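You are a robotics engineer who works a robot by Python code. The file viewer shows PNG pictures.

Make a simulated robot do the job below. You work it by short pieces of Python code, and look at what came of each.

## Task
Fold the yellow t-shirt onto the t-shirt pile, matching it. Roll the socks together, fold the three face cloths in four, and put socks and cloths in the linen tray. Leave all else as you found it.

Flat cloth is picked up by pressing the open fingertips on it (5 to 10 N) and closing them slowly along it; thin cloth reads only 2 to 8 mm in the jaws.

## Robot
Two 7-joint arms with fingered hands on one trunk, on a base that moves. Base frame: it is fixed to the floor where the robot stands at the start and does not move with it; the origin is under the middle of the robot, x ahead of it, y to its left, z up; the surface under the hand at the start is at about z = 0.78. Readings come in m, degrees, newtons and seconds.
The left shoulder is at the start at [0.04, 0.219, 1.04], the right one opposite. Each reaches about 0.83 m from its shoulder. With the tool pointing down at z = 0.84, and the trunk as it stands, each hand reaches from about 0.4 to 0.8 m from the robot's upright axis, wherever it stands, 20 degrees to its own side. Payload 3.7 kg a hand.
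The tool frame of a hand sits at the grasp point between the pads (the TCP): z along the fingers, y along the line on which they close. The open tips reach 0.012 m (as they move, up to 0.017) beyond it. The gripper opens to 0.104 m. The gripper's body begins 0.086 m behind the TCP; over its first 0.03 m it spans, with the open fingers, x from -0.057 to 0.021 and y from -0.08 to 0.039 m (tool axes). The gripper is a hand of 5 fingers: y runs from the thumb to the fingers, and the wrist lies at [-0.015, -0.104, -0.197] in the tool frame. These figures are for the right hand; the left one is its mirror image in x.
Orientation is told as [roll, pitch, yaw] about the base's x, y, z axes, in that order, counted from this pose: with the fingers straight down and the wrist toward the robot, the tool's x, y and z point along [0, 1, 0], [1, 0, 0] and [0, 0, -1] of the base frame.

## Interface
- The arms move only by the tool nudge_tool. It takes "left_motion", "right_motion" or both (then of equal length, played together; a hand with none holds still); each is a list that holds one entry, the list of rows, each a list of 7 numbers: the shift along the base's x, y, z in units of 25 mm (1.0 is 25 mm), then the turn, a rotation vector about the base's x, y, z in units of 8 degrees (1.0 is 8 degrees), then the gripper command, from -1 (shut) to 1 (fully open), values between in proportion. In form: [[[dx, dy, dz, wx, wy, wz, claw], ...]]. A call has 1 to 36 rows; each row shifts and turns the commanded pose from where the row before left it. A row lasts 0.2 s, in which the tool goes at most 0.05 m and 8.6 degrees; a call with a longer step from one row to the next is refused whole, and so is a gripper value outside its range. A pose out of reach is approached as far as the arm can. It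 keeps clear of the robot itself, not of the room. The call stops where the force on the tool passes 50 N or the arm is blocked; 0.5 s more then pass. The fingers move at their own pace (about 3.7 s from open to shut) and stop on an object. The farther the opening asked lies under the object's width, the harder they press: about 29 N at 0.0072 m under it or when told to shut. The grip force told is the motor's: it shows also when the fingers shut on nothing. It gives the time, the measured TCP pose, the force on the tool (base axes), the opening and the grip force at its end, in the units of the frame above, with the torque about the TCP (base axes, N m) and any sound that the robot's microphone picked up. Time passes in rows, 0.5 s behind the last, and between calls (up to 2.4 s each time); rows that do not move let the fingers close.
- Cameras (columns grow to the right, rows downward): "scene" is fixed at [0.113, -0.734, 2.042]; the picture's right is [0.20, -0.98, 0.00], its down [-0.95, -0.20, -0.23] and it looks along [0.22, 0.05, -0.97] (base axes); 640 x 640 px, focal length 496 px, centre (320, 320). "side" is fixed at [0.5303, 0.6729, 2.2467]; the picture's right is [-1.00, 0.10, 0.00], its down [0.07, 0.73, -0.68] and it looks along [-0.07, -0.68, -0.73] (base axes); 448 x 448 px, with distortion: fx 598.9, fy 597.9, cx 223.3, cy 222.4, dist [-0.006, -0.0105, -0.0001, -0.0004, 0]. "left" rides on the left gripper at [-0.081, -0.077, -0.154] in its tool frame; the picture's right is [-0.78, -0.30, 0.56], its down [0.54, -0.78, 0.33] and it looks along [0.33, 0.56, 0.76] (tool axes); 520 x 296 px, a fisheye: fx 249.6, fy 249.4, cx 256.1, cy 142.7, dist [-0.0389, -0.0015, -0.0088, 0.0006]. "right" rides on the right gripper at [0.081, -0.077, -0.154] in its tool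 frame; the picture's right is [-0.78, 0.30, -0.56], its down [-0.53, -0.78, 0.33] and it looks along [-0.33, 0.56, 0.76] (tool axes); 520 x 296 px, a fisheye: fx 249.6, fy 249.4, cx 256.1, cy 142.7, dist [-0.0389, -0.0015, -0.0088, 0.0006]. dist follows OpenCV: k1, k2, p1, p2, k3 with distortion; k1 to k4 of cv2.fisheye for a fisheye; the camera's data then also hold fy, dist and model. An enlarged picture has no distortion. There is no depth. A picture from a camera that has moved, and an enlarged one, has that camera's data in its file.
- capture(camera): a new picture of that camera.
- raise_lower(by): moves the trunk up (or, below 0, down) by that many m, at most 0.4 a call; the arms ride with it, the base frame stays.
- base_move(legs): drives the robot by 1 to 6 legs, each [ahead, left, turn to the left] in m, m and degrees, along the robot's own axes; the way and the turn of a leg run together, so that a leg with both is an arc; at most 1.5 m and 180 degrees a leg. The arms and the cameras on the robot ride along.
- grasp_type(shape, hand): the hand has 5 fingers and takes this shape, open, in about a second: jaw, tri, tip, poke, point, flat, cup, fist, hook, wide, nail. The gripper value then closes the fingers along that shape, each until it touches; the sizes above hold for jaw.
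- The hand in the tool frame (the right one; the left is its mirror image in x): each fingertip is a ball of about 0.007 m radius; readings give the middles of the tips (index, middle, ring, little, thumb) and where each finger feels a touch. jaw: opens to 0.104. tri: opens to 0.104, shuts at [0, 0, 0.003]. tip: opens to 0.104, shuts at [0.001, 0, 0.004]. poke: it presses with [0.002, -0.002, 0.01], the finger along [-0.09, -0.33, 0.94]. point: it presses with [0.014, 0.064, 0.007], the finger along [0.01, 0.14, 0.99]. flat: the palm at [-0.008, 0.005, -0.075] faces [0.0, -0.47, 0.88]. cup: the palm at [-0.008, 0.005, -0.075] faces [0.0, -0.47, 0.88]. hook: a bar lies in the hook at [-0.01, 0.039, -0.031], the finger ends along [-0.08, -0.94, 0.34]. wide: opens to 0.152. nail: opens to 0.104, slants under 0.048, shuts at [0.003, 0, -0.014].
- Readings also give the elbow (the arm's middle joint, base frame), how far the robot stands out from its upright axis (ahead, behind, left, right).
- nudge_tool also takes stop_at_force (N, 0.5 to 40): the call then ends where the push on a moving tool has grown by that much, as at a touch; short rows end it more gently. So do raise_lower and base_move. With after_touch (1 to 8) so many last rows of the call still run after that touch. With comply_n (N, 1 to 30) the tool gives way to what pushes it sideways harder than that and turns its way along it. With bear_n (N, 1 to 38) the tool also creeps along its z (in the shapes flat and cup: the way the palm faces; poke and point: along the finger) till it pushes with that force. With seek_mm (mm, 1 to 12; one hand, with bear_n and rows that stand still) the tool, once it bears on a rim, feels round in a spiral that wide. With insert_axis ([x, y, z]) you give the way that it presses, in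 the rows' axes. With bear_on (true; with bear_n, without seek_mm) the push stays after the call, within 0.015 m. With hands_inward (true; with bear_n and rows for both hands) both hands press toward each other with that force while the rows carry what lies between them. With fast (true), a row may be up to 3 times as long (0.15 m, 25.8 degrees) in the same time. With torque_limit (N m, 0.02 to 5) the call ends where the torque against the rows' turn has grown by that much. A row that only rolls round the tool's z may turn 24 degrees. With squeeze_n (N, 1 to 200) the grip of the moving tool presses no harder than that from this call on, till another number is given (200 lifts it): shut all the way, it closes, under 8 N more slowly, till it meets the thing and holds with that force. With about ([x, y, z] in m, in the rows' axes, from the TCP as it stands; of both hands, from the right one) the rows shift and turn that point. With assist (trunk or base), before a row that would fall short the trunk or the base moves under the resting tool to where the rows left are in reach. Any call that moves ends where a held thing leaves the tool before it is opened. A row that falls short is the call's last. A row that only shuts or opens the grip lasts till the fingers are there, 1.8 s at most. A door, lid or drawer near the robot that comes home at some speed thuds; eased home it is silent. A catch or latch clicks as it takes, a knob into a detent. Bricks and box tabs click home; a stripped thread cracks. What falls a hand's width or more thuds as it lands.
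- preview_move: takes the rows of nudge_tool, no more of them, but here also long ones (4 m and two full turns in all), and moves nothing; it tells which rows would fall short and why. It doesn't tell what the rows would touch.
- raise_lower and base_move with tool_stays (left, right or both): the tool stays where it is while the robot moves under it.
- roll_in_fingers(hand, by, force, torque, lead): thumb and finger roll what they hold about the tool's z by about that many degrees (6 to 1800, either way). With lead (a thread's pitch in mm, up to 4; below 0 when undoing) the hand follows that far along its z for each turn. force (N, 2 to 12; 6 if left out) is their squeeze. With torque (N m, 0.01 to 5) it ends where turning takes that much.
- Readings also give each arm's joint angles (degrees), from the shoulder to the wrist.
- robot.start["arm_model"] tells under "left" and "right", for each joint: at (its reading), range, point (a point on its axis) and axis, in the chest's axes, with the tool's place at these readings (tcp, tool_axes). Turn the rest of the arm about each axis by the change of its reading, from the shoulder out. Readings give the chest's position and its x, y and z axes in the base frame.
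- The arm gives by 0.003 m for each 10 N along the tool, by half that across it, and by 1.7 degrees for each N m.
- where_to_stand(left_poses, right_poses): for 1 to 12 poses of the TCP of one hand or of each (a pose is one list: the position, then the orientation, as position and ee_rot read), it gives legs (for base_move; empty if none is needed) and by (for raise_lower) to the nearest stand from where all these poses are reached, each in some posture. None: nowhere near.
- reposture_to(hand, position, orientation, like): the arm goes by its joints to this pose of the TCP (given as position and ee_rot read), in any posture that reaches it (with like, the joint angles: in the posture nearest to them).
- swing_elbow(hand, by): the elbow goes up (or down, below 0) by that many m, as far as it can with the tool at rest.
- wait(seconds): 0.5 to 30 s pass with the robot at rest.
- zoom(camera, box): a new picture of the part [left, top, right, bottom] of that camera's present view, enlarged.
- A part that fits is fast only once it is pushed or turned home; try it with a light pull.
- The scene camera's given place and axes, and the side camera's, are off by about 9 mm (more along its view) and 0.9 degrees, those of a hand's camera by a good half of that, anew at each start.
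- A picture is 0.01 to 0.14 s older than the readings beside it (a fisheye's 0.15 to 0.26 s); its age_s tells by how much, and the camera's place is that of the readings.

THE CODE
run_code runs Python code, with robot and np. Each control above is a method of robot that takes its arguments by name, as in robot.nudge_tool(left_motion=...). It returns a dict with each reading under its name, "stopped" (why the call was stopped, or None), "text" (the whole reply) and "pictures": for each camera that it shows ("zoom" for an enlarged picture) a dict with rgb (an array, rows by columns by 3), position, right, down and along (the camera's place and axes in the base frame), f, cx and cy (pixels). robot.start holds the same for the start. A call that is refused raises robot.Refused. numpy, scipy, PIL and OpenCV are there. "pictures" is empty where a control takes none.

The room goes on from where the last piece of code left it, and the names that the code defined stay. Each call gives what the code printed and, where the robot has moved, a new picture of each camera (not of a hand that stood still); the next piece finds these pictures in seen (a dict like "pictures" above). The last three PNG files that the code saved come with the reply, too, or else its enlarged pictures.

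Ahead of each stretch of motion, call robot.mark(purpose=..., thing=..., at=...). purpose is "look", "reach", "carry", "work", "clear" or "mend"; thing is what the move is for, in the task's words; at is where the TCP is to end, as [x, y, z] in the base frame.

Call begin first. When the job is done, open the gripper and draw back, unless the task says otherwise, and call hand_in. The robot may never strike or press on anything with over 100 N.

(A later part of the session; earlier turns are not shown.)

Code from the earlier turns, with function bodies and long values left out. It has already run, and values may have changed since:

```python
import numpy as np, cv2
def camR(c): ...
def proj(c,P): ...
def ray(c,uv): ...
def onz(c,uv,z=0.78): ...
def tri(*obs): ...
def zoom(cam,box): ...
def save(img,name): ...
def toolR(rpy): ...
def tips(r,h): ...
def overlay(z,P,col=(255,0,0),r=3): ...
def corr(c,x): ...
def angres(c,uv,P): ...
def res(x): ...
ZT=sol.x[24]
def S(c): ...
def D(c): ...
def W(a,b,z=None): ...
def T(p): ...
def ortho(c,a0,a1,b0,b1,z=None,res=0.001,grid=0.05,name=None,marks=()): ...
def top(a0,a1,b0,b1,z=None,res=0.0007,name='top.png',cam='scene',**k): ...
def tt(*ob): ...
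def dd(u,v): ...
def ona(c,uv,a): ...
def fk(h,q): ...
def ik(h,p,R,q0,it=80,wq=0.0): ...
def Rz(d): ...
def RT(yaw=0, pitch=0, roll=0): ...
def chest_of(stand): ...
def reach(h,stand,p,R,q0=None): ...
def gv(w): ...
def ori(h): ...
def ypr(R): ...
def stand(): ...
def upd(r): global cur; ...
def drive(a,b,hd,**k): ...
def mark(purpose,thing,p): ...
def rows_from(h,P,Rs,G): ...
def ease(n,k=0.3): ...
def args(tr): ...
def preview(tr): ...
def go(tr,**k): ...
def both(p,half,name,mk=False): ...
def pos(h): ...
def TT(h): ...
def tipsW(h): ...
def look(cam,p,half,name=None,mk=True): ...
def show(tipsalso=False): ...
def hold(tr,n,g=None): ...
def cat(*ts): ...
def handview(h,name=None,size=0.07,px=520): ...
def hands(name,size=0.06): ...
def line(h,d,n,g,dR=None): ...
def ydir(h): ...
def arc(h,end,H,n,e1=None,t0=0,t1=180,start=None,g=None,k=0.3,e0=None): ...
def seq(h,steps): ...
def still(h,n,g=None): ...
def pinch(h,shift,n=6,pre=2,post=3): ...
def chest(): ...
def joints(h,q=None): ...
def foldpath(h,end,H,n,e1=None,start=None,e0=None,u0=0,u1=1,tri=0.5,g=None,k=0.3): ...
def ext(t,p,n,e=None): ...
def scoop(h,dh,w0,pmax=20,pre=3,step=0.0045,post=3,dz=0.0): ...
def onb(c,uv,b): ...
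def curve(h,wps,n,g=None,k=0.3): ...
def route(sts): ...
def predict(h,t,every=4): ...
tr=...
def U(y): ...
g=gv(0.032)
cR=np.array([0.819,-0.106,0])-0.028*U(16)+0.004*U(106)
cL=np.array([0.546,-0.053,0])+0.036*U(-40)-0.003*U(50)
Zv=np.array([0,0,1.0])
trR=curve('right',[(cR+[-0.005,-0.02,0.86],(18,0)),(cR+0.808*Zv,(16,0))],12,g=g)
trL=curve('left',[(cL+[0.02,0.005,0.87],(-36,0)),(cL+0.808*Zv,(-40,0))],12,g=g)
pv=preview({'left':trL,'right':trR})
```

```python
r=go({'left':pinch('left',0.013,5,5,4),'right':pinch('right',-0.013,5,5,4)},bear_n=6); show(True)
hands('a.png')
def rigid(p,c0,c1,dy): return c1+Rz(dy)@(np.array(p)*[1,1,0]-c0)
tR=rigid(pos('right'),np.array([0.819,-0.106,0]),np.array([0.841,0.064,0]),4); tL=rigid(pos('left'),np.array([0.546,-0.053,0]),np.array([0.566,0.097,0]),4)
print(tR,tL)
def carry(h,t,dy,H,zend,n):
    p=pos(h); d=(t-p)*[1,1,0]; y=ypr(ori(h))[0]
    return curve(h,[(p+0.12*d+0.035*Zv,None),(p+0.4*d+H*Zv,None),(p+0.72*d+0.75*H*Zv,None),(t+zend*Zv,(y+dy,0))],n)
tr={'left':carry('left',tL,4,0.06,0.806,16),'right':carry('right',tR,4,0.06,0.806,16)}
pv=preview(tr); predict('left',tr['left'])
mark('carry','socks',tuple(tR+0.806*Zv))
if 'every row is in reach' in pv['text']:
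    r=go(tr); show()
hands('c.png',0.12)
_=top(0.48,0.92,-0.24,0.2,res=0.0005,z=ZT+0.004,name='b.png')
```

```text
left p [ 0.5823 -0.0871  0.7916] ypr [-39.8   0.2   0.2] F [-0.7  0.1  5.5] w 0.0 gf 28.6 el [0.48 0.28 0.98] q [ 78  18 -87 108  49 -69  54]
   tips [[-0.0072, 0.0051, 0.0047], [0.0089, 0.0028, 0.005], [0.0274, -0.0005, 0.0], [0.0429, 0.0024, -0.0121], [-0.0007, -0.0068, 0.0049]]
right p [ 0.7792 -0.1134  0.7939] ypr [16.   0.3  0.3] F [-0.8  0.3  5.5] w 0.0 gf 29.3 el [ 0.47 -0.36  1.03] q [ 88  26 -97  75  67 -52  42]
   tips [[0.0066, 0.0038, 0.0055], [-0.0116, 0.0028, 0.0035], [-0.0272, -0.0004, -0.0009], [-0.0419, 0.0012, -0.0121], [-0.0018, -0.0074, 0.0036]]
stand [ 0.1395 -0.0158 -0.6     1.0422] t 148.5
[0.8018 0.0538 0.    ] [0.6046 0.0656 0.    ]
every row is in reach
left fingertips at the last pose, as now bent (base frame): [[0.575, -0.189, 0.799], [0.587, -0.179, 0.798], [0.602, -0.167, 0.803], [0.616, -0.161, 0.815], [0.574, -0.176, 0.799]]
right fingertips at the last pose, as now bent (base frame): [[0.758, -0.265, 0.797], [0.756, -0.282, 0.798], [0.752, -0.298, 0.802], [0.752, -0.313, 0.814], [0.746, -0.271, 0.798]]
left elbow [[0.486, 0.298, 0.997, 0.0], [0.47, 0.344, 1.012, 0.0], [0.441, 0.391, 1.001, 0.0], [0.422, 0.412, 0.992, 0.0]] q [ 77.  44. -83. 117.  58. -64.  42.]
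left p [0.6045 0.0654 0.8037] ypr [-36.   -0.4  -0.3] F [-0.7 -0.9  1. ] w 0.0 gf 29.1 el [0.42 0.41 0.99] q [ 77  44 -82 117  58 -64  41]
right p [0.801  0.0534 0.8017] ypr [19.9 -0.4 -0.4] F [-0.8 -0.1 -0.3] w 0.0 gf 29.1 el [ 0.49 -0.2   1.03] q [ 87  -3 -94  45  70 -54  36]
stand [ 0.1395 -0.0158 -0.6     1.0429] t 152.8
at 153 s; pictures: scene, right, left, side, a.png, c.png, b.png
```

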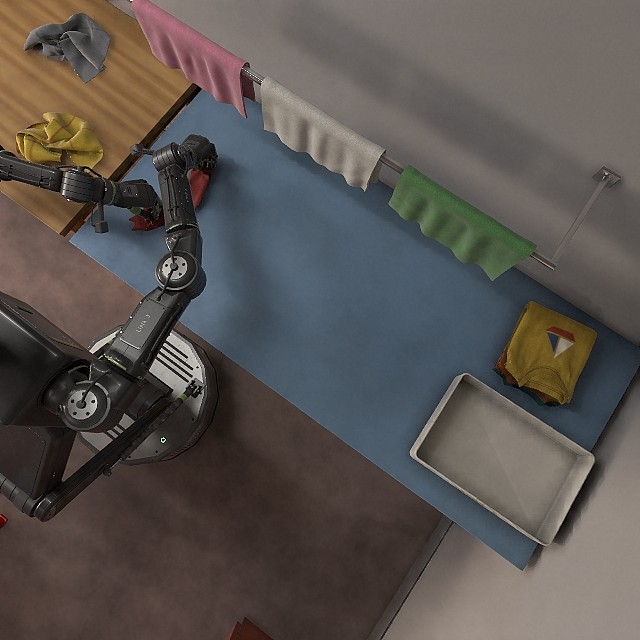

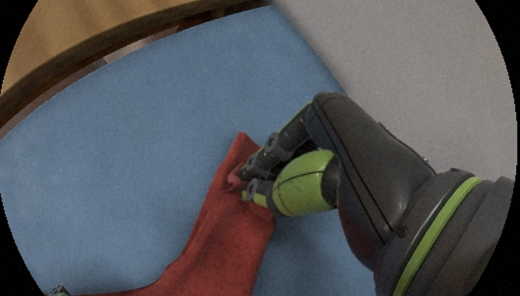

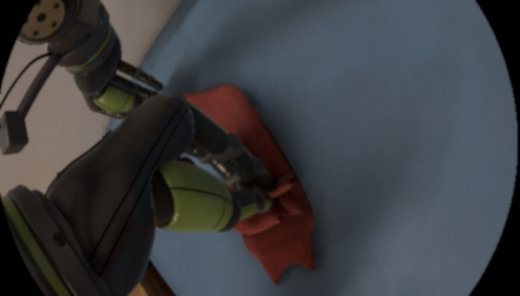

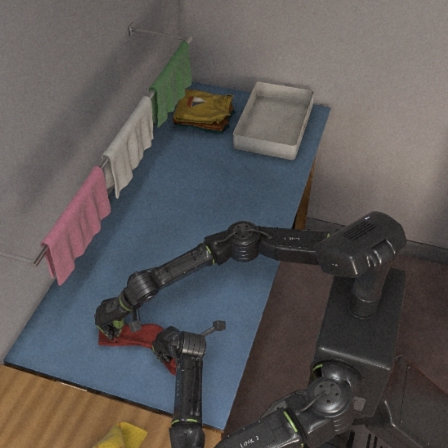

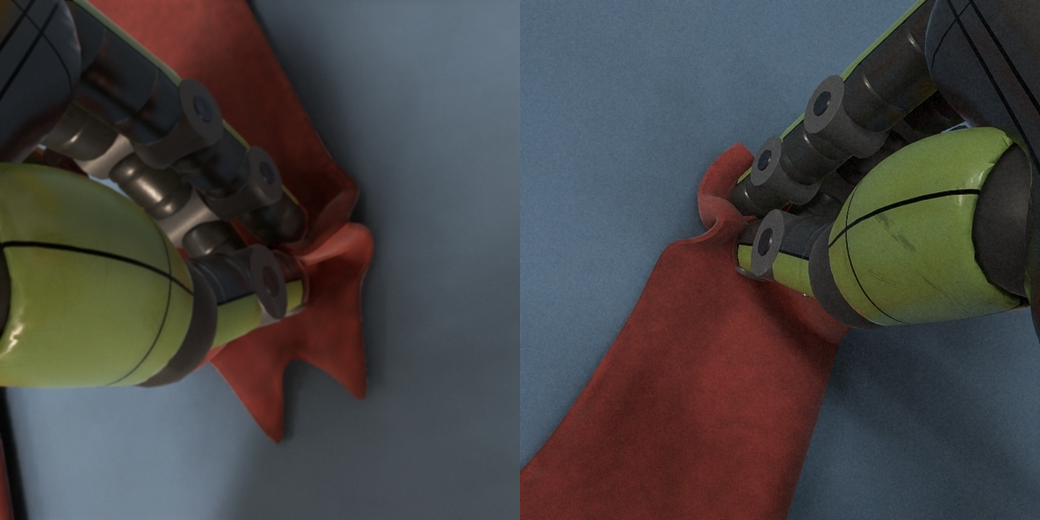

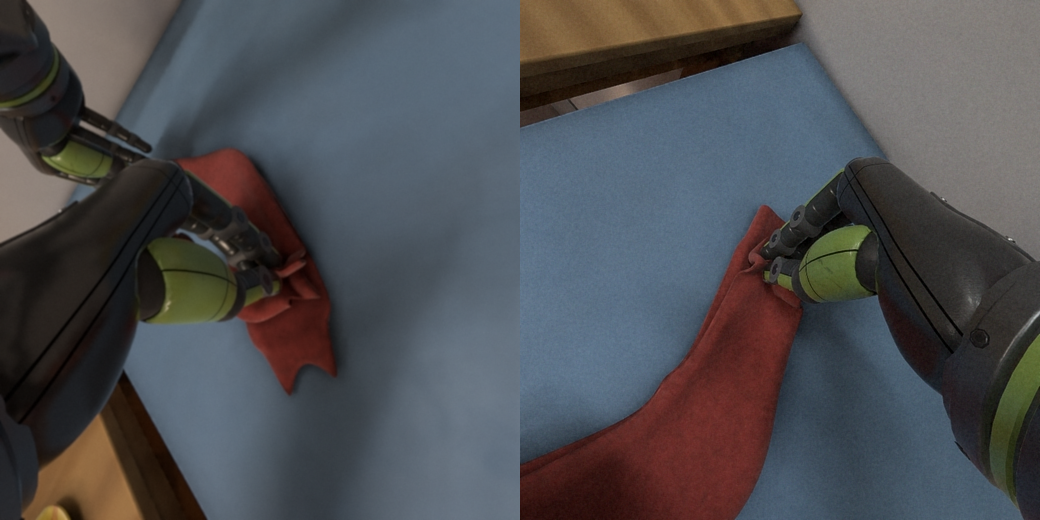

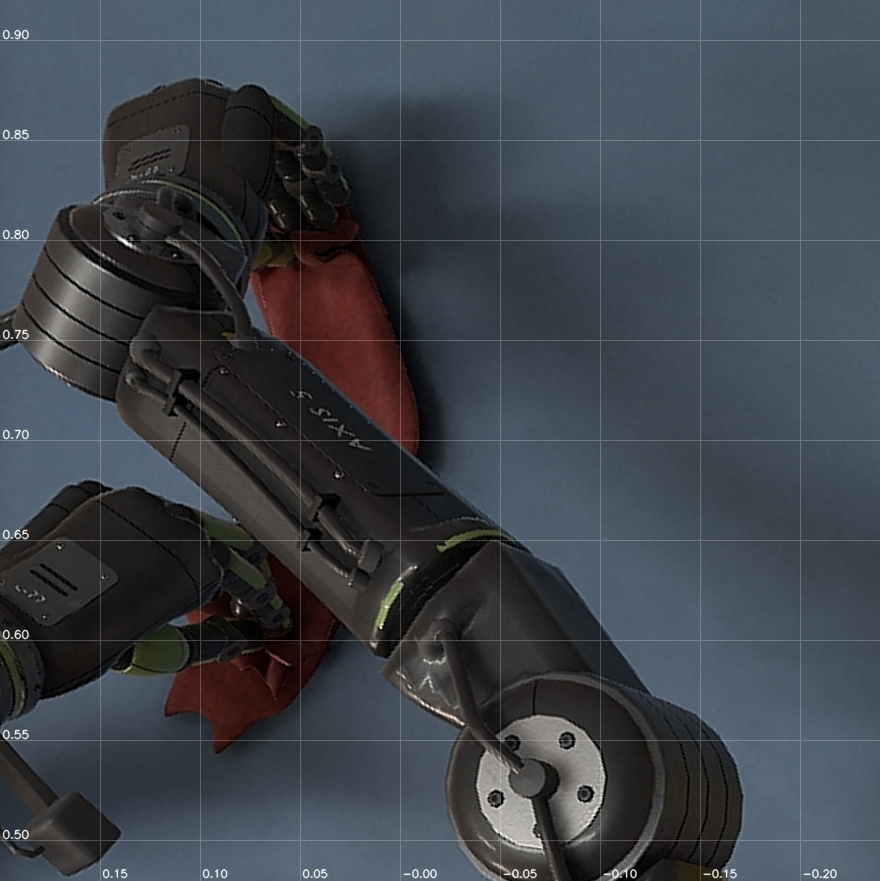

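```python
g=gv(0.036)
pl,pr=pos('left'),pos('right'); yl,yr=ydir('left'),ydir('right')
tr={'left':seq('left',[(7,pl-0.016*yl-0.002*Zv,None,g),(3,pl-0.03*yl,None,g),(7,(0.555,0.105,0.86),(-36,0),g)]),
    'right':seq('right',[(7,pr+0.016*yr,None,g),(3,pr+0.028*yr+0.002*Zv,None,g),(2,pr+0.028*yr+0.04*Zv,None,g),(5,(0.74,-0.13,0.90),(30,0),g)])}
pv=preview(tr)
mark('clear','socks',(0.555,0.105,0.86))
if 'every row is in reach' in pv['text']:
    r=go(tr); show()
hands('c.png',0.14)
_=top(0.48,0.92,-0.14,0.24,res=0.0005,z=ZT+0.006,name='b.png')
_=both((0.69,0.05,0.79),0.19,'a.png')
```

```text
every row is in reach
left fingertips at the last pose, as now bent (base frame): [[0.544, -0.133, 0.855], [0.557, -0.123, 0.854], [0.572, -0.111, 0.859], [0.586, -0.105, 0.871], [0.544, -0.12, 0.855]]
right fingertips at the last pose, as now bent (base frame): [[0.628, -0.408, 0.895], [0.629, -0.425, 0.896], [0.628, -0.441, 0.9], [0.63, -0.456, 0.912], [0.618, -0.416, 0.896]]
left p [0.5545 0.1034 0.8594] ypr [-35.9   0.3  -0.1] F [-0.6 -0.6  0.7] w 0.0361 gf 0.0 el [0.38 0.45 1.02] q [ 82  56 -78 130  66 -68  42]
right p [ 0.7389 -0.1317  0.9003] ypr [30.1  0.3  0.1] F [-1.2 -0.6 -0.3] w 0.0365 gf 0.0 el [ 0.44 -0.41  1.07] q [ 96  36 -89  85  81 -60  22]
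stand [ 0.1395 -0.0158 -0.6     1.0427] t 159.6
at 160 s; pictures: scene, right, left, side, c.png, b.png, a.png
```

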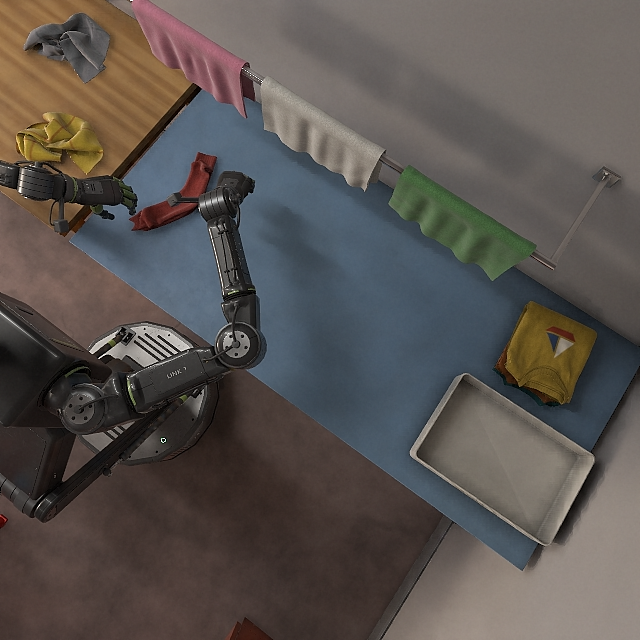

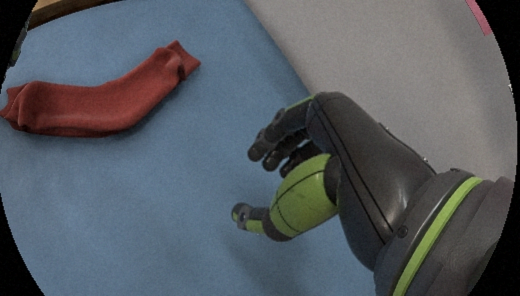

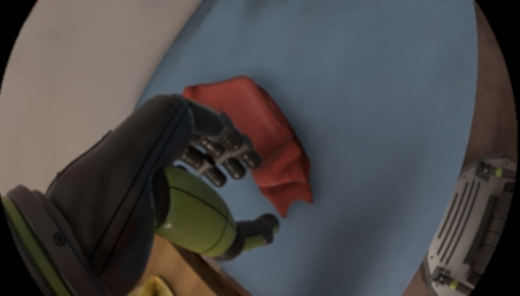

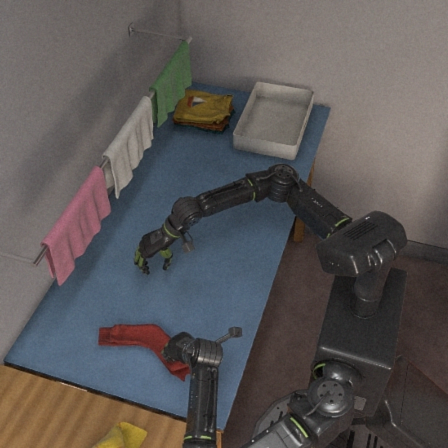

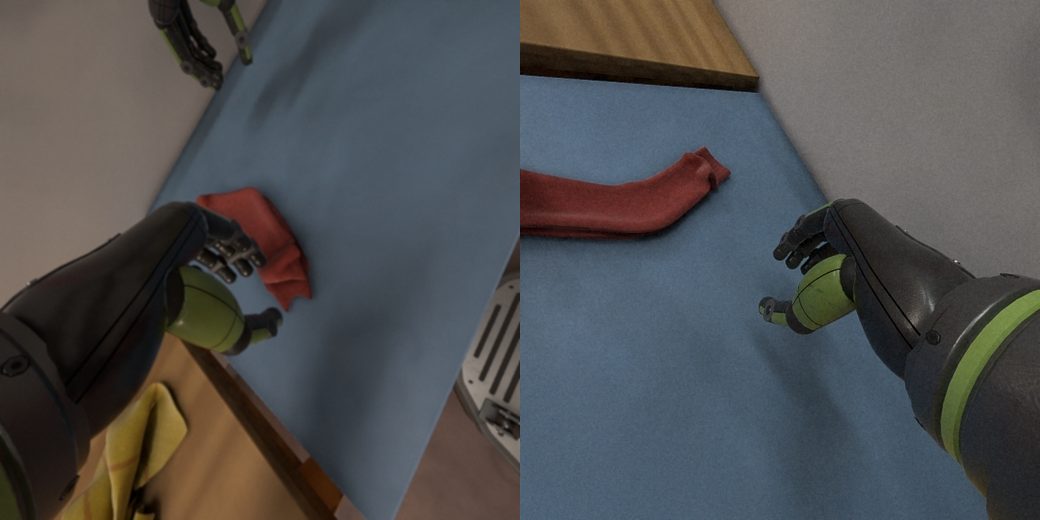

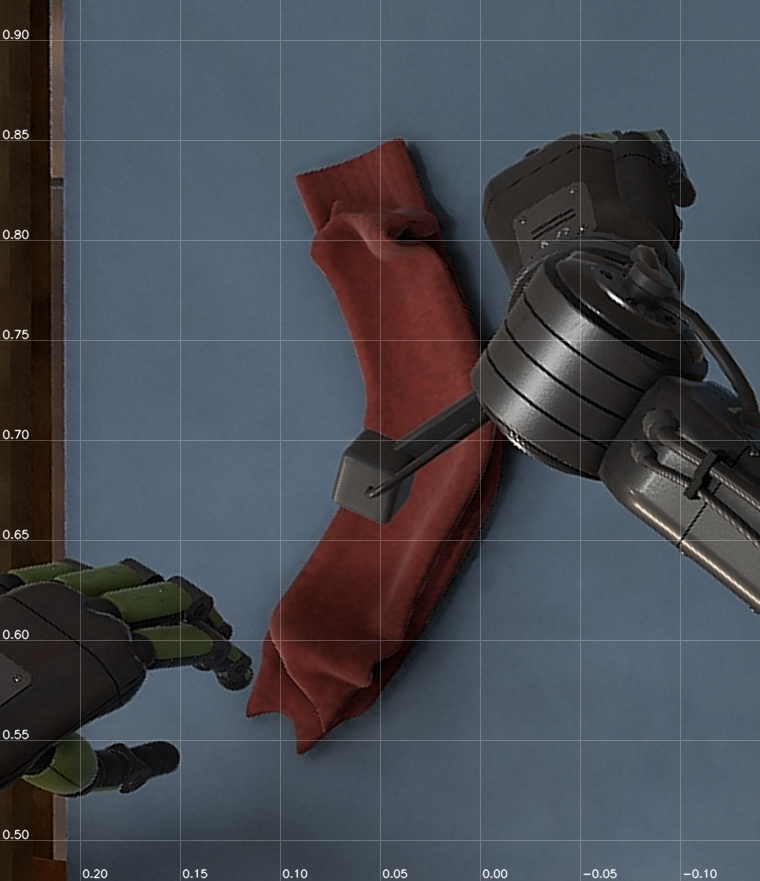

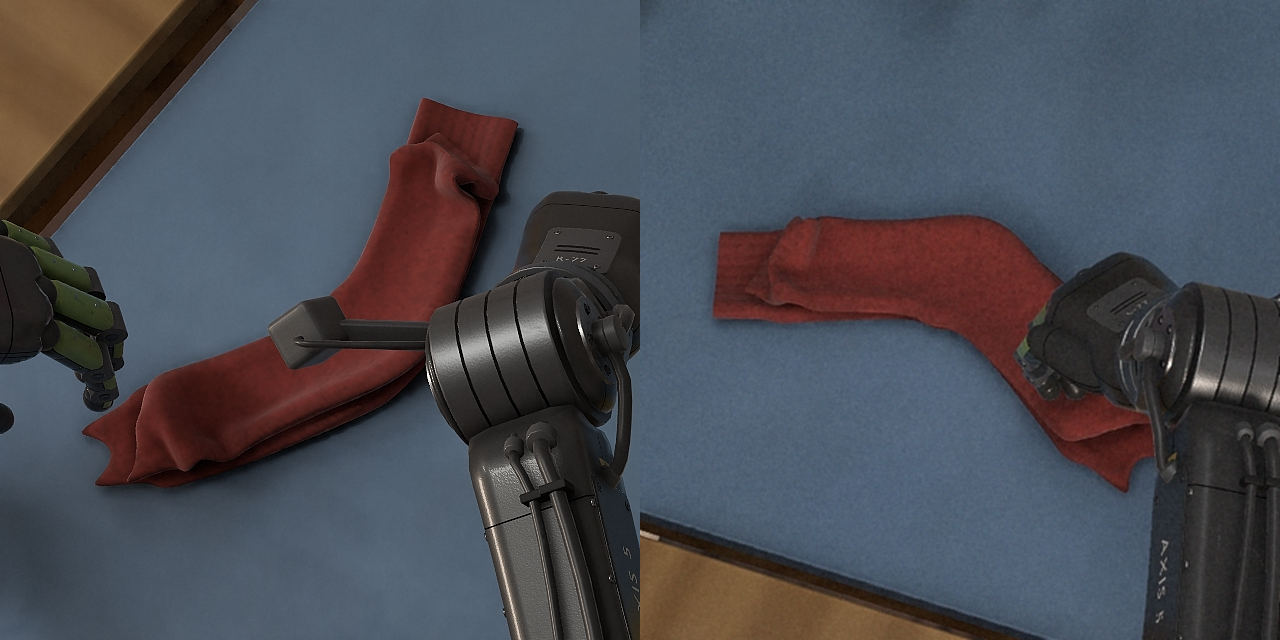

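```python
N0=np.array([0.563,0.098,0]); uf=U(-36); vf=U(54)
def SP(s,z,l=0.0): return N0+s*uf+l*vf+z*Zv
g=gv(0.026)
trL=curve('left',[(SP(0.02,0.83),(-36,3)),(SP(0.025,0.803,-0.002),(-36,5))],7,g=g)
mark('work','socks',tuple(SP(0.085,0.81)))
r=go({'left':trL})
r=go({'left':still('left',8)},bear_n=6); show(True)
z1_=handview('left',size=0.06)
r=go({'left':scoop('left',0.003,0.026,pmax=10,pre=3)},bear_n=7); show(True)
z2_=handview('left',size=0.06)
save(np.hstack([z1_['rgb'],z2_['rgb']]),'a.png')
_=both((0.6,0.07,0.79),0.1,'b.png')
```

```text
left p [0.5828 0.0814 0.7923] ypr [-36.1   4.9   0. ] F [-1.  -0.3  5.1] w 0.0255 gf 0.0 el [0.39 0.44 0.98] q [ 72  52 -82 125  49 -59  45]
   tips [[-0.0064, 0.02, 0.0046], [0.0113, 0.0203, 0.0045], [0.028, 0.0218, 0.0], [0.0426, 0.0223, -0.0119], [0.0003, -0.021, 0.0029]]
right p [ 0.7391 -0.1316  0.9004] ypr [30.1  0.2  0. ] F [-1.1 -0.5 -0.8] w 0.0365 gf 0.0 el [ 0.45 -0.41  1.07] q [ 96  35 -89  85  81 -60  22]
   tips [[0.0061, 0.0254, 0.0046], [-0.0116, 0.0245, 0.0042], [-0.0274, 0.0254, 0.0002], [-0.0428, 0.0273, -0.0121], [0.0003, -0.0264, 0.0033]]
stand [ 0.1395 -0.0158 -0.6     1.0426] t 163.2
left p [0.5909 0.0763 0.7903] ypr [-36.    8.3   0.2] F [-0.2  0.6  8.4] w 0.0044 gf 28.3 el [0.38 0.44 0.97] q [ 70  52 -81 125  44 -56  46]
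   tips [[-0.012, 0.0078, 0.0035], [0.0115, 0.0089, 0.0031], [0.0272, 0.0043, -0.0002], [0.0433, 0.0051, -0.0127], [-0.0016, -0.0006, -0.0009]]
right p [ 0.7391 -0.1316  0.9004] ypr [30.1  0.2  0. ] F [-1.2 -0.3 -0.7] w 0.0365 gf 0.0 el [ 0.45 -0.41  1.07] q [ 96  35 -89  84  81 -60  22]
   tips [[0.0061, 0.0254, 0.0046], [-0.0116, 0.0245, 0.0042], [-0.0274, 0.0254, 0.0002], [-0.0428, 0.0273, -0.0121], [0.0003, -0.0264, 0.0033]]
stand [ 0.1395 -0.0158 -0.6     1.0426] t 165.7
at 166 s; pictures: scene, left, side, a.png, b.png
```

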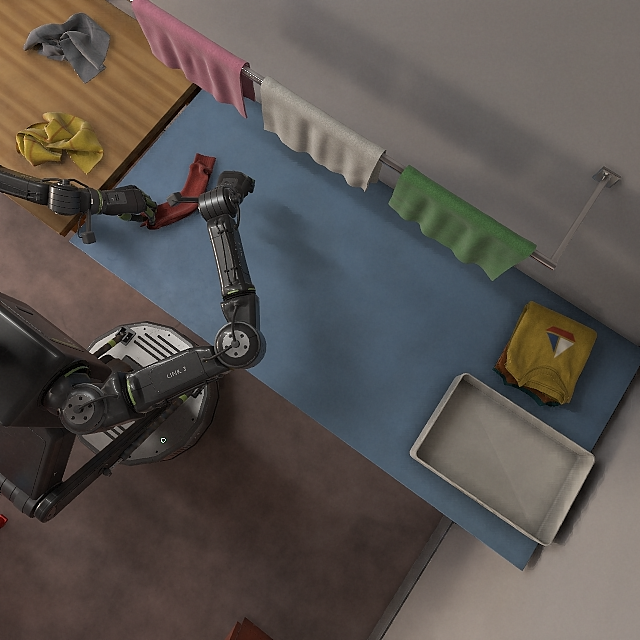

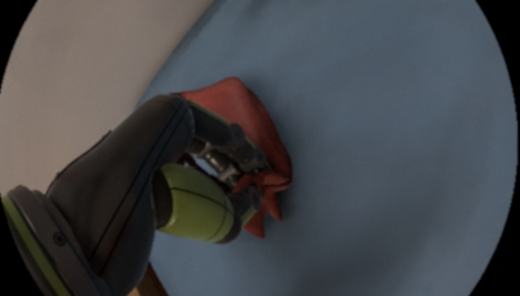

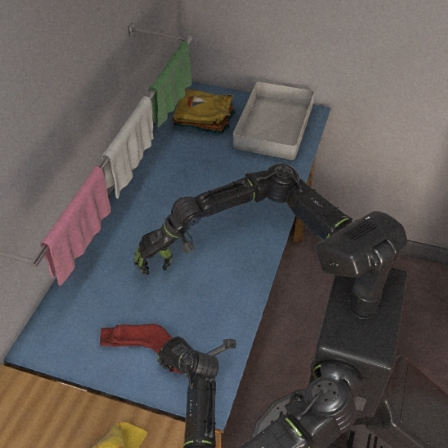

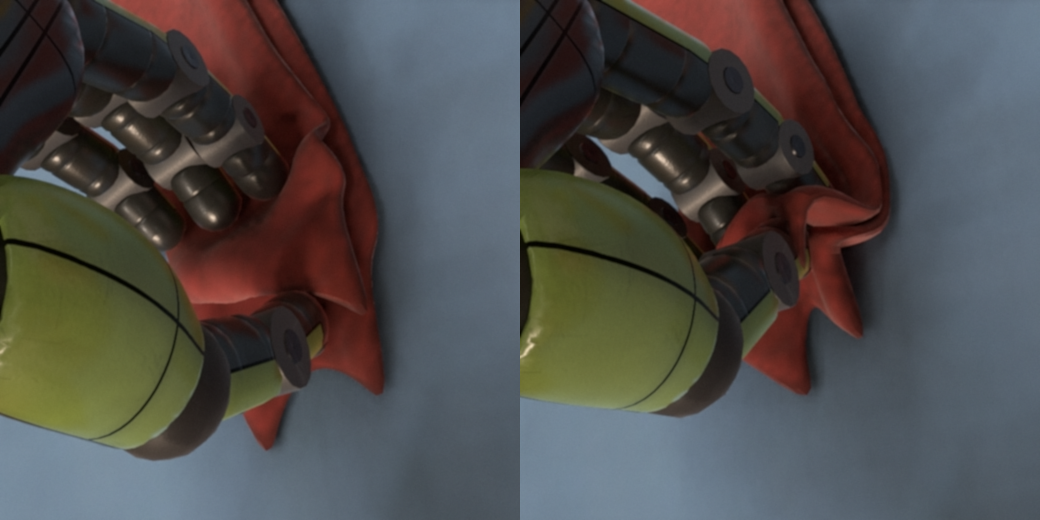

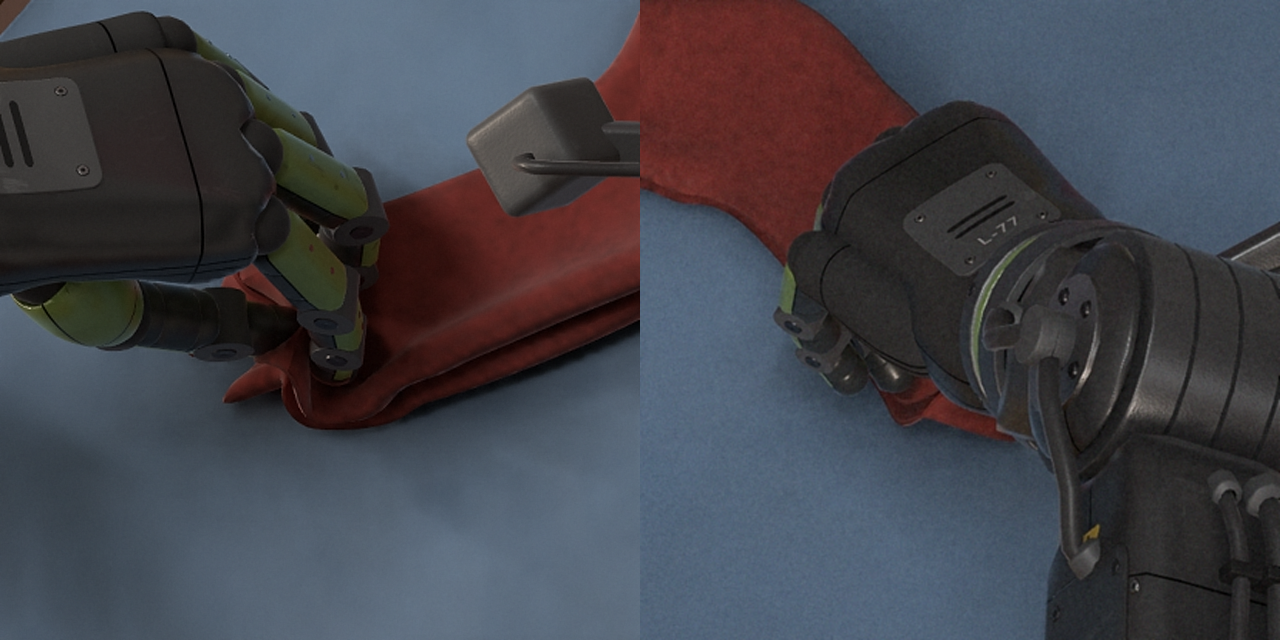

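```python
tl=foldpath('left',SP(0.088,0.811,-0.004),0.027,12,(-36,-35),tri=0.0)
trR=curve('right',[((0.66,-0.30,0.90),(25,0))],12)
pv=preview({'left':tl,'right':trR})
if 'every row is in reach' in pv['text']:
    r=go({'left':tl,'right':trR}); show()
handview('left','a.png',size=0.07)
_=both((0.63,0.05,0.80),0.1,'b.png')
```

```text
every row is in reach
left fingertips at the last pose, as now bent (base frame): [[0.586, -0.222, 0.799], [0.606, -0.211, 0.799], [0.62, -0.2, 0.805], [0.637, -0.2, 0.813], [0.593, -0.212, 0.809]]
right fingertips at the last pose, as now bent (base frame): [[0.51, -0.531, 0.896], [0.511, -0.548, 0.896], [0.511, -0.564, 0.9], [0.513, -0.58, 0.913], [0.459, -0.538, 0.897]]
left p [0.631  0.0436 0.8076] ypr [-36.  -35.2   0.1] F [-1.2 -1.2  0. ] w 0.0011 gf 29.3 el [0.49 0.28 1.02] q [ 85  18 -85  77  84 -91  23]
right p [ 0.6614 -0.2991  0.8995] ypr [25.  -0.2  0. ] F [-0.8 -0.2 -0.6] w 0.0365 gf 0.0 el [ 0.33 -0.52  1.06] q [ 96  65 -87 102  86 -62  14]
stand [ 0.1395 -0.0158 -0.6     1.0412] t 169.4
at 169 s; pictures: scene, right, left, side, a.png, b.png
```

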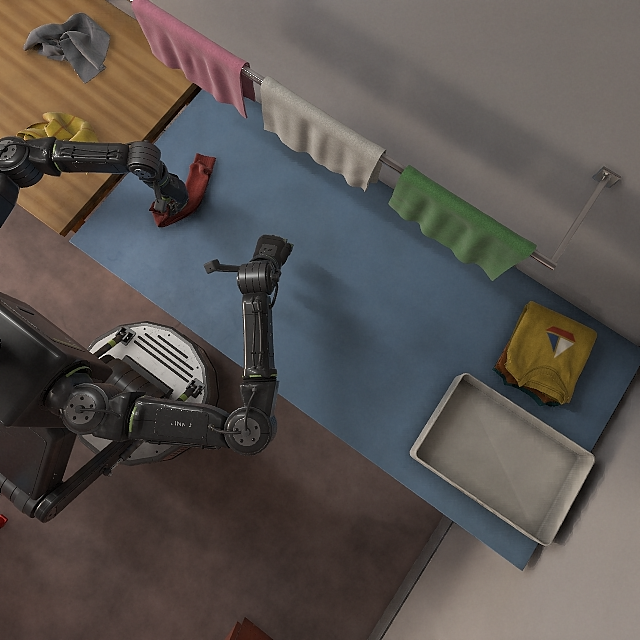

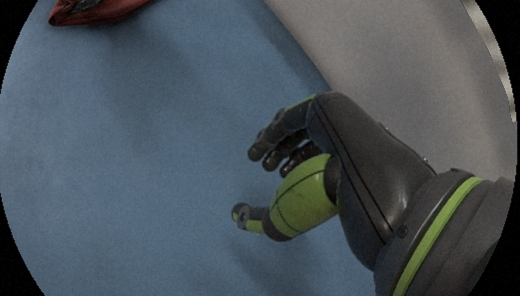

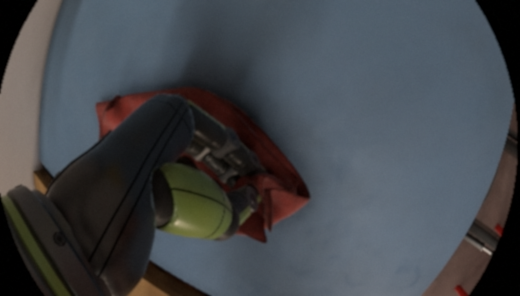

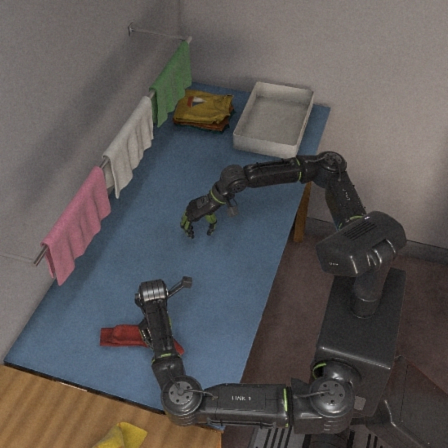

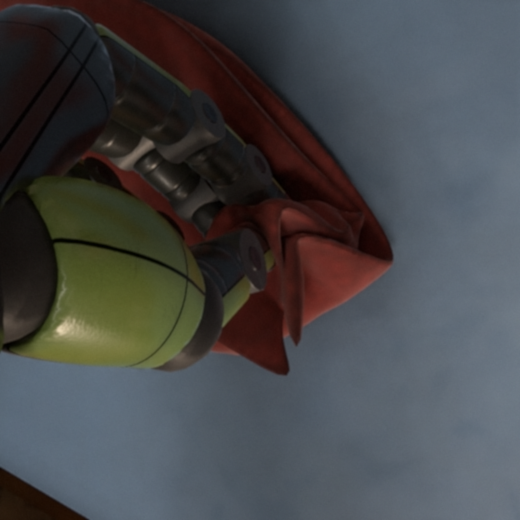

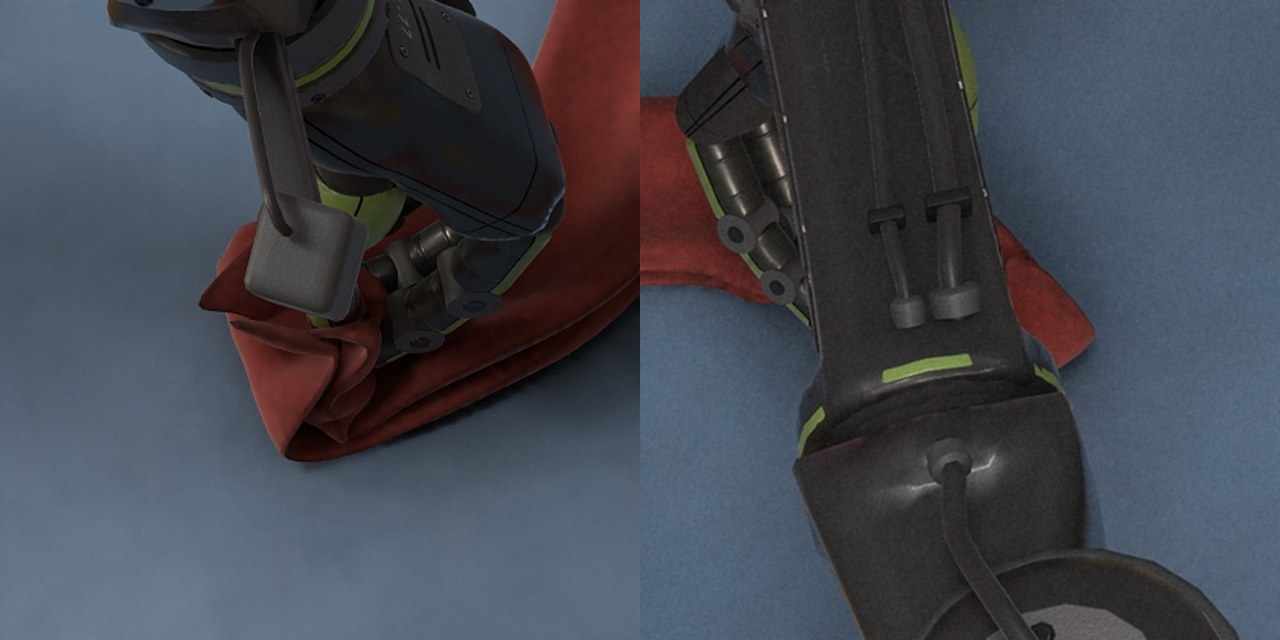

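```python
tl=seq('left',[(6,SP(0.107,0.812,-0.004),(-36,-3),gv(0.028)),(4,SP(0.135,0.806,-0.004),(-36,0),gv(0.028)),(3,SP(0.135,0.838,-0.004),(-36,5),gv(0.06)),(5,SP(0.078,0.845,-0.004),(-36,20),gv(0.06))])
r=go({'left':tl}); show()
handview('left','a.png',size=0.08)
_=both((0.63,0.05,0.80),0.1,'b.png')
_=top(0.52,0.88,-0.1,0.2,res=0.0004,z=0.795,name='c.png',marks=[SP(s,0) for s in np.arange(0,0.16,0.02)])
```

```text
left p [0.6243 0.0492 0.8441] ypr [-36.1  20.    0.1] F [-0.1 -0.4  1.1] w 0.0587 gf 0.1 el [0.39 0.43 0.97] q [ 70  50 -76 124  38 -52  49]
right p [ 0.6615 -0.2988  0.8995] ypr [25.  -0.2  0. ] F [-1.  -0.4 -0.7] w 0.0365 gf 0.0 el [ 0.33 -0.52  1.06] q [ 96  65 -88 102  86 -61  14]
stand [ 0.1395 -0.0158 -0.6     1.0425] t 173.6
at 174 s; pictures: scene, left, side, a.png, b.png, c.png
```

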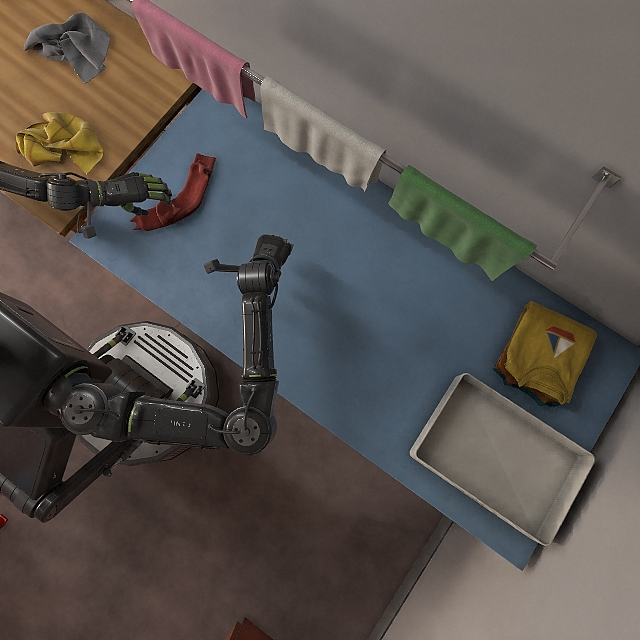

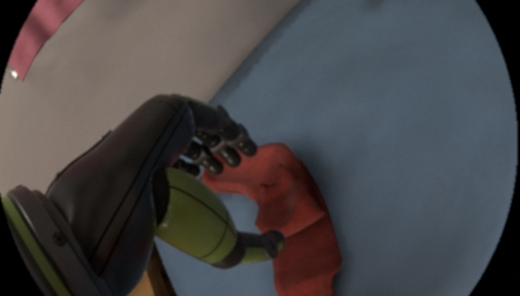

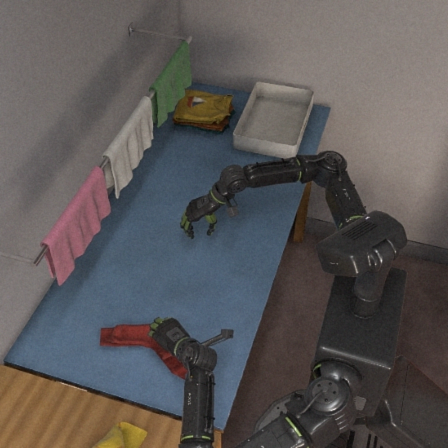

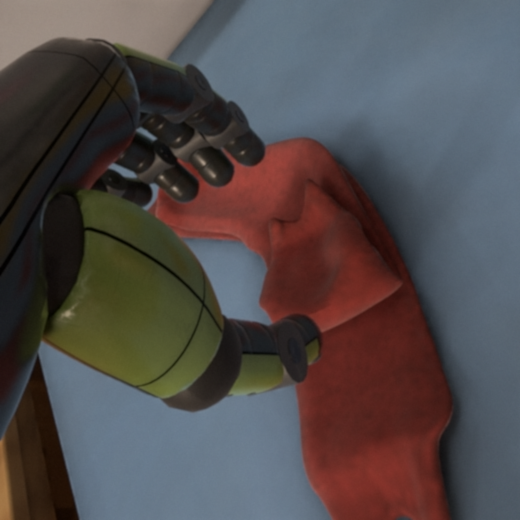

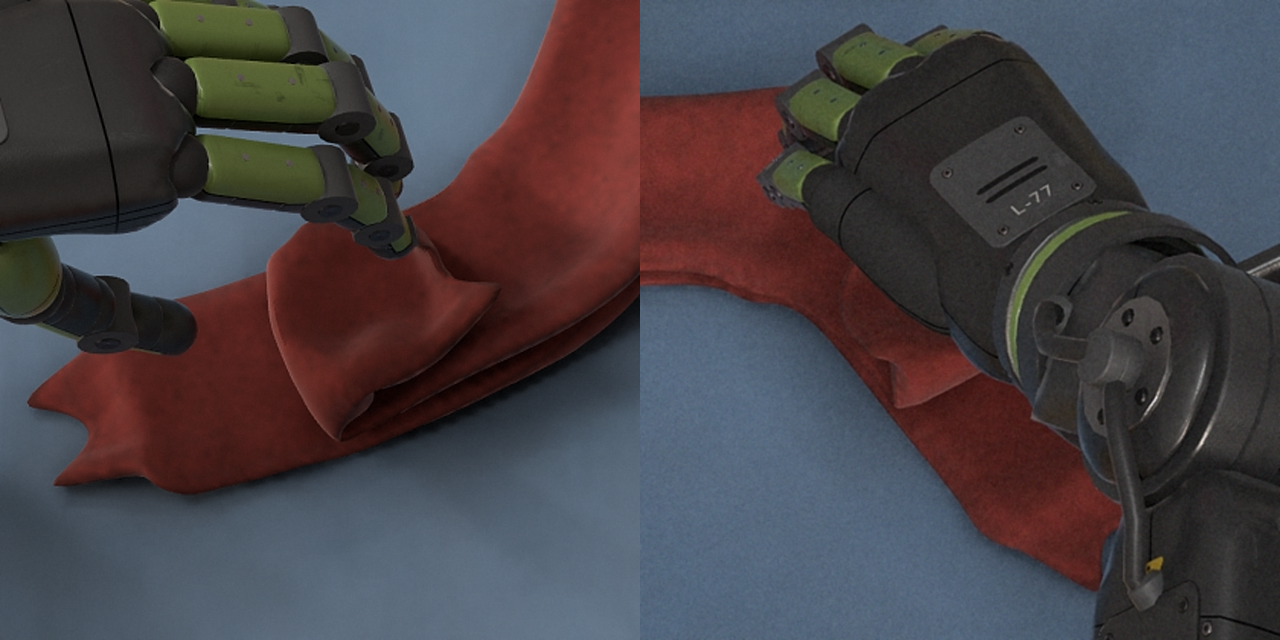

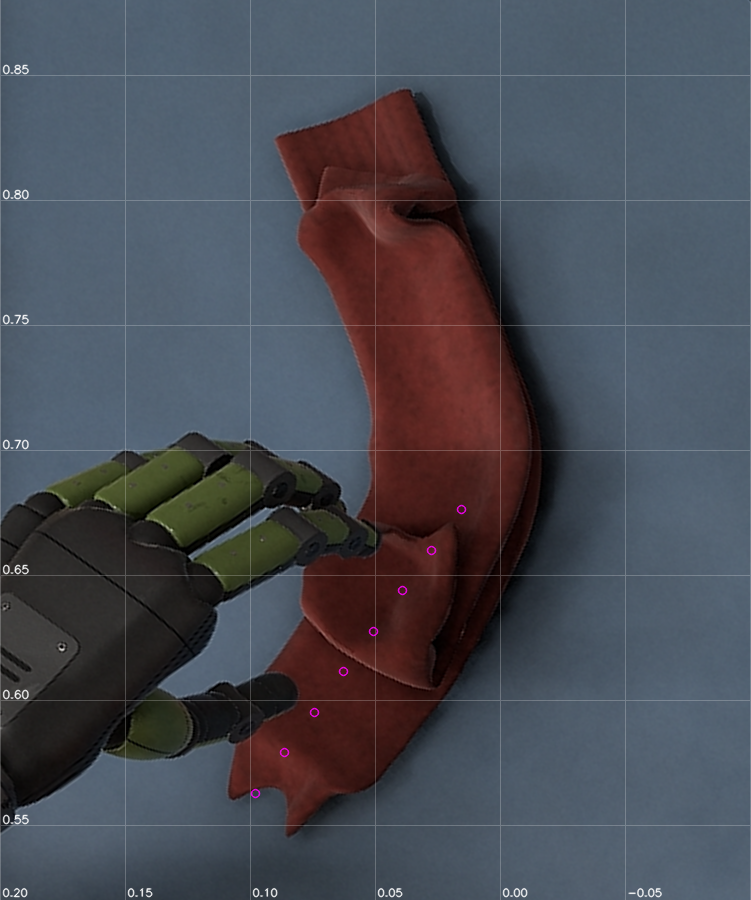

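```python
g=gv(0.024)
mark('mend','socks',tuple(SP(0.105,0.815)))
r=go({'left':curve('left',[(SP(0.035,0.832,-0.002),(-36,8)),(SP(0.023,0.801,-0.002),(-36,3))],8,g=g)})
r=go({'left':still('left',7)},bear_n=6)
z1_=handview('left',size=0.06)
r=go({'left':scoop('left',0.0018,0.024,pmax=6,pre=3)},bear_n=7); show()
z2_=handview('left',size=0.06)
tl=foldpath('left',SP(0.105,0.815,-0.003),0.034,13,(-36,-35),tri=0.0)
r=go({'left':tl}); show()
z3_=handview('left',size=0.07)
save(np.hstack([z1_['rgb'],z2_['rgb'],z3_['rgb']]),'a.png')
_=both((0.63,0.05,0.80),0.1,'b.png')
```

```text
left p [0.5889 0.0769 0.7884] ypr [-36.2   5.6  -0.1] F [ 0.7 -0.1  5.5] w 0.0055 gf 28.8 el [0.39 0.43 0.97] q [ 70  51 -82 124  48 -58  45]
right p [ 0.6609 -0.2982  0.9   ] ypr [25.  -0.2  0. ] F [-1.  -0.4 -0.5] w 0.0365 gf 0.0 el [ 0.33 -0.52  1.06] q [ 96  65 -88 102  86 -61  14]
stand [ 0.1395 -0.0158 -0.6     1.0427] t 179.8
left p [0.6455 0.0337 0.8124] ypr [-35.7 -35.2   0.5] F [-1.2 -1.  -0.1] w 0.0022 gf 29.0 el [0.5  0.26 1.02] q [ 86  15 -84  71  83 -91  21]
right p [ 0.6606 -0.2985  0.9002] ypr [25.1 -0.2  0. ] F [-1.  -0.3 -0.5] w 0.0365 gf 0.0 el [ 0.33 -0.52  1.06] q [ 96  65 -88 103  86 -61  14]
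stand [ 0.1395 -0.0158 -0.6     1.0427] t 183.0
at 183 s; pictures: scene, left, side, a.png, b.png
```

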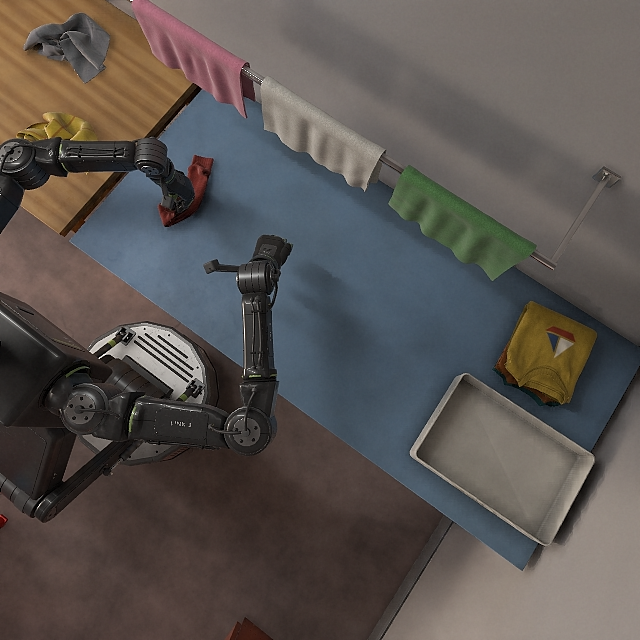

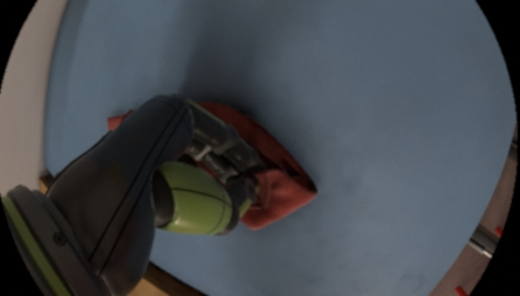

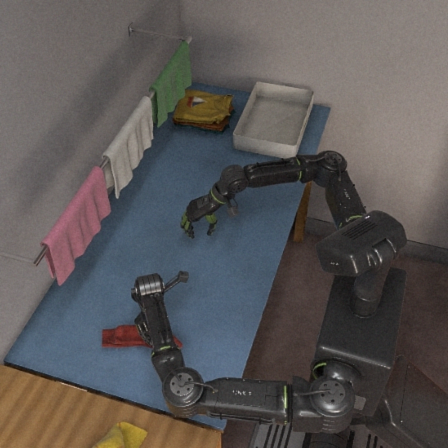

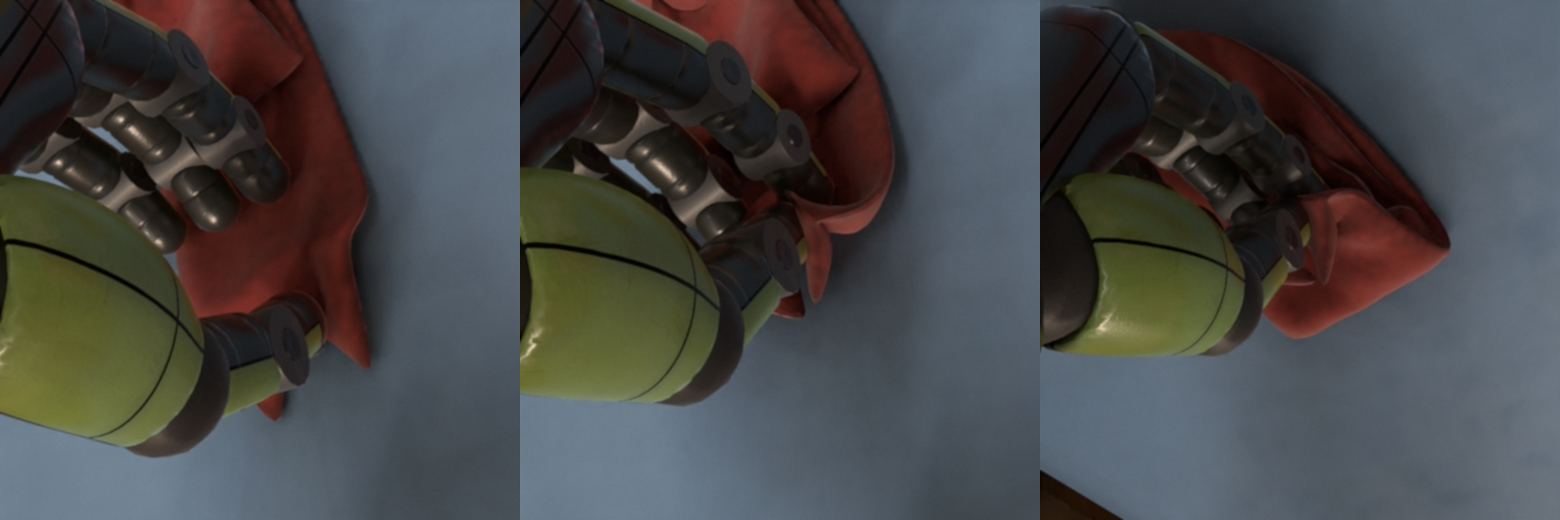

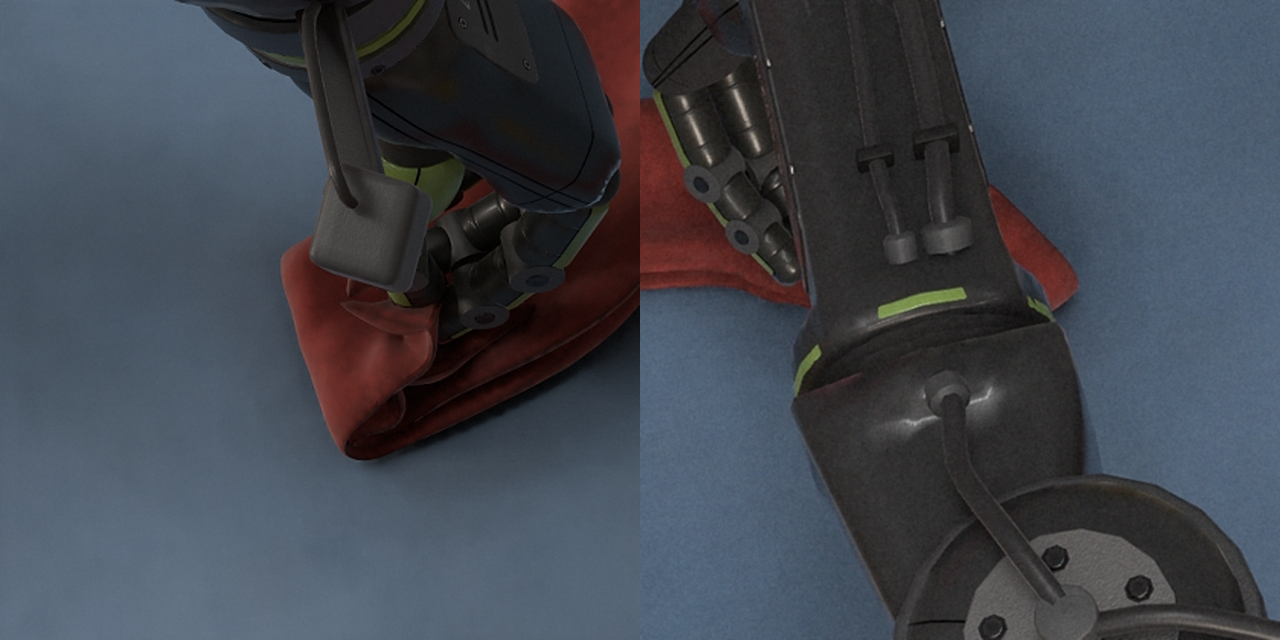

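```python
mark('work','socks',tuple(SP(0.14,0.805)))
tl=seq('left',[(7,SP(0.126,0.806,-0.003),(-36,8),gv(0.028)),(3,SP(0.146,0.804,-0.003),(-36,10),gv(0.028)),(3,SP(0.146,0.838,-0.003),(-36,15),gv(0.05)),(5,SP(0.075,0.845,-0.004),(-36,28),gv(0.05))])
r=go({'left':tl}); show()
handview('left','a.png',size=0.08)
_=both((0.63,0.05,0.80),0.1,'b.png')
_=top(0.52,0.88,-0.1,0.2,res=0.0004,z=0.795,name='c.png',marks=[SP(s,0) for s in np.arange(0,0.16,0.02)])
```

```text
left p [0.6213 0.0513 0.8446] ypr [-36.   28.   -0.1] F [-0.3 -0.1  1.2] w 0.0491 gf 0.0 el [0.37 0.44 0.96] q [ 63  53 -75 128  25 -46  56]
right p [ 0.6611 -0.2983  0.9001] ypr [25.  -0.2  0. ] F [-0.9 -0.6 -0.7] w 0.0365 gf 0.0 el [ 0.33 -0.52  1.06] q [ 96  65 -88 102  86 -61  14]
stand [ 0.1395 -0.0158 -0.6     1.042 ] t 187.2
at 187 s; pictures: scene, left, side, a.png, b.png, c.png
```

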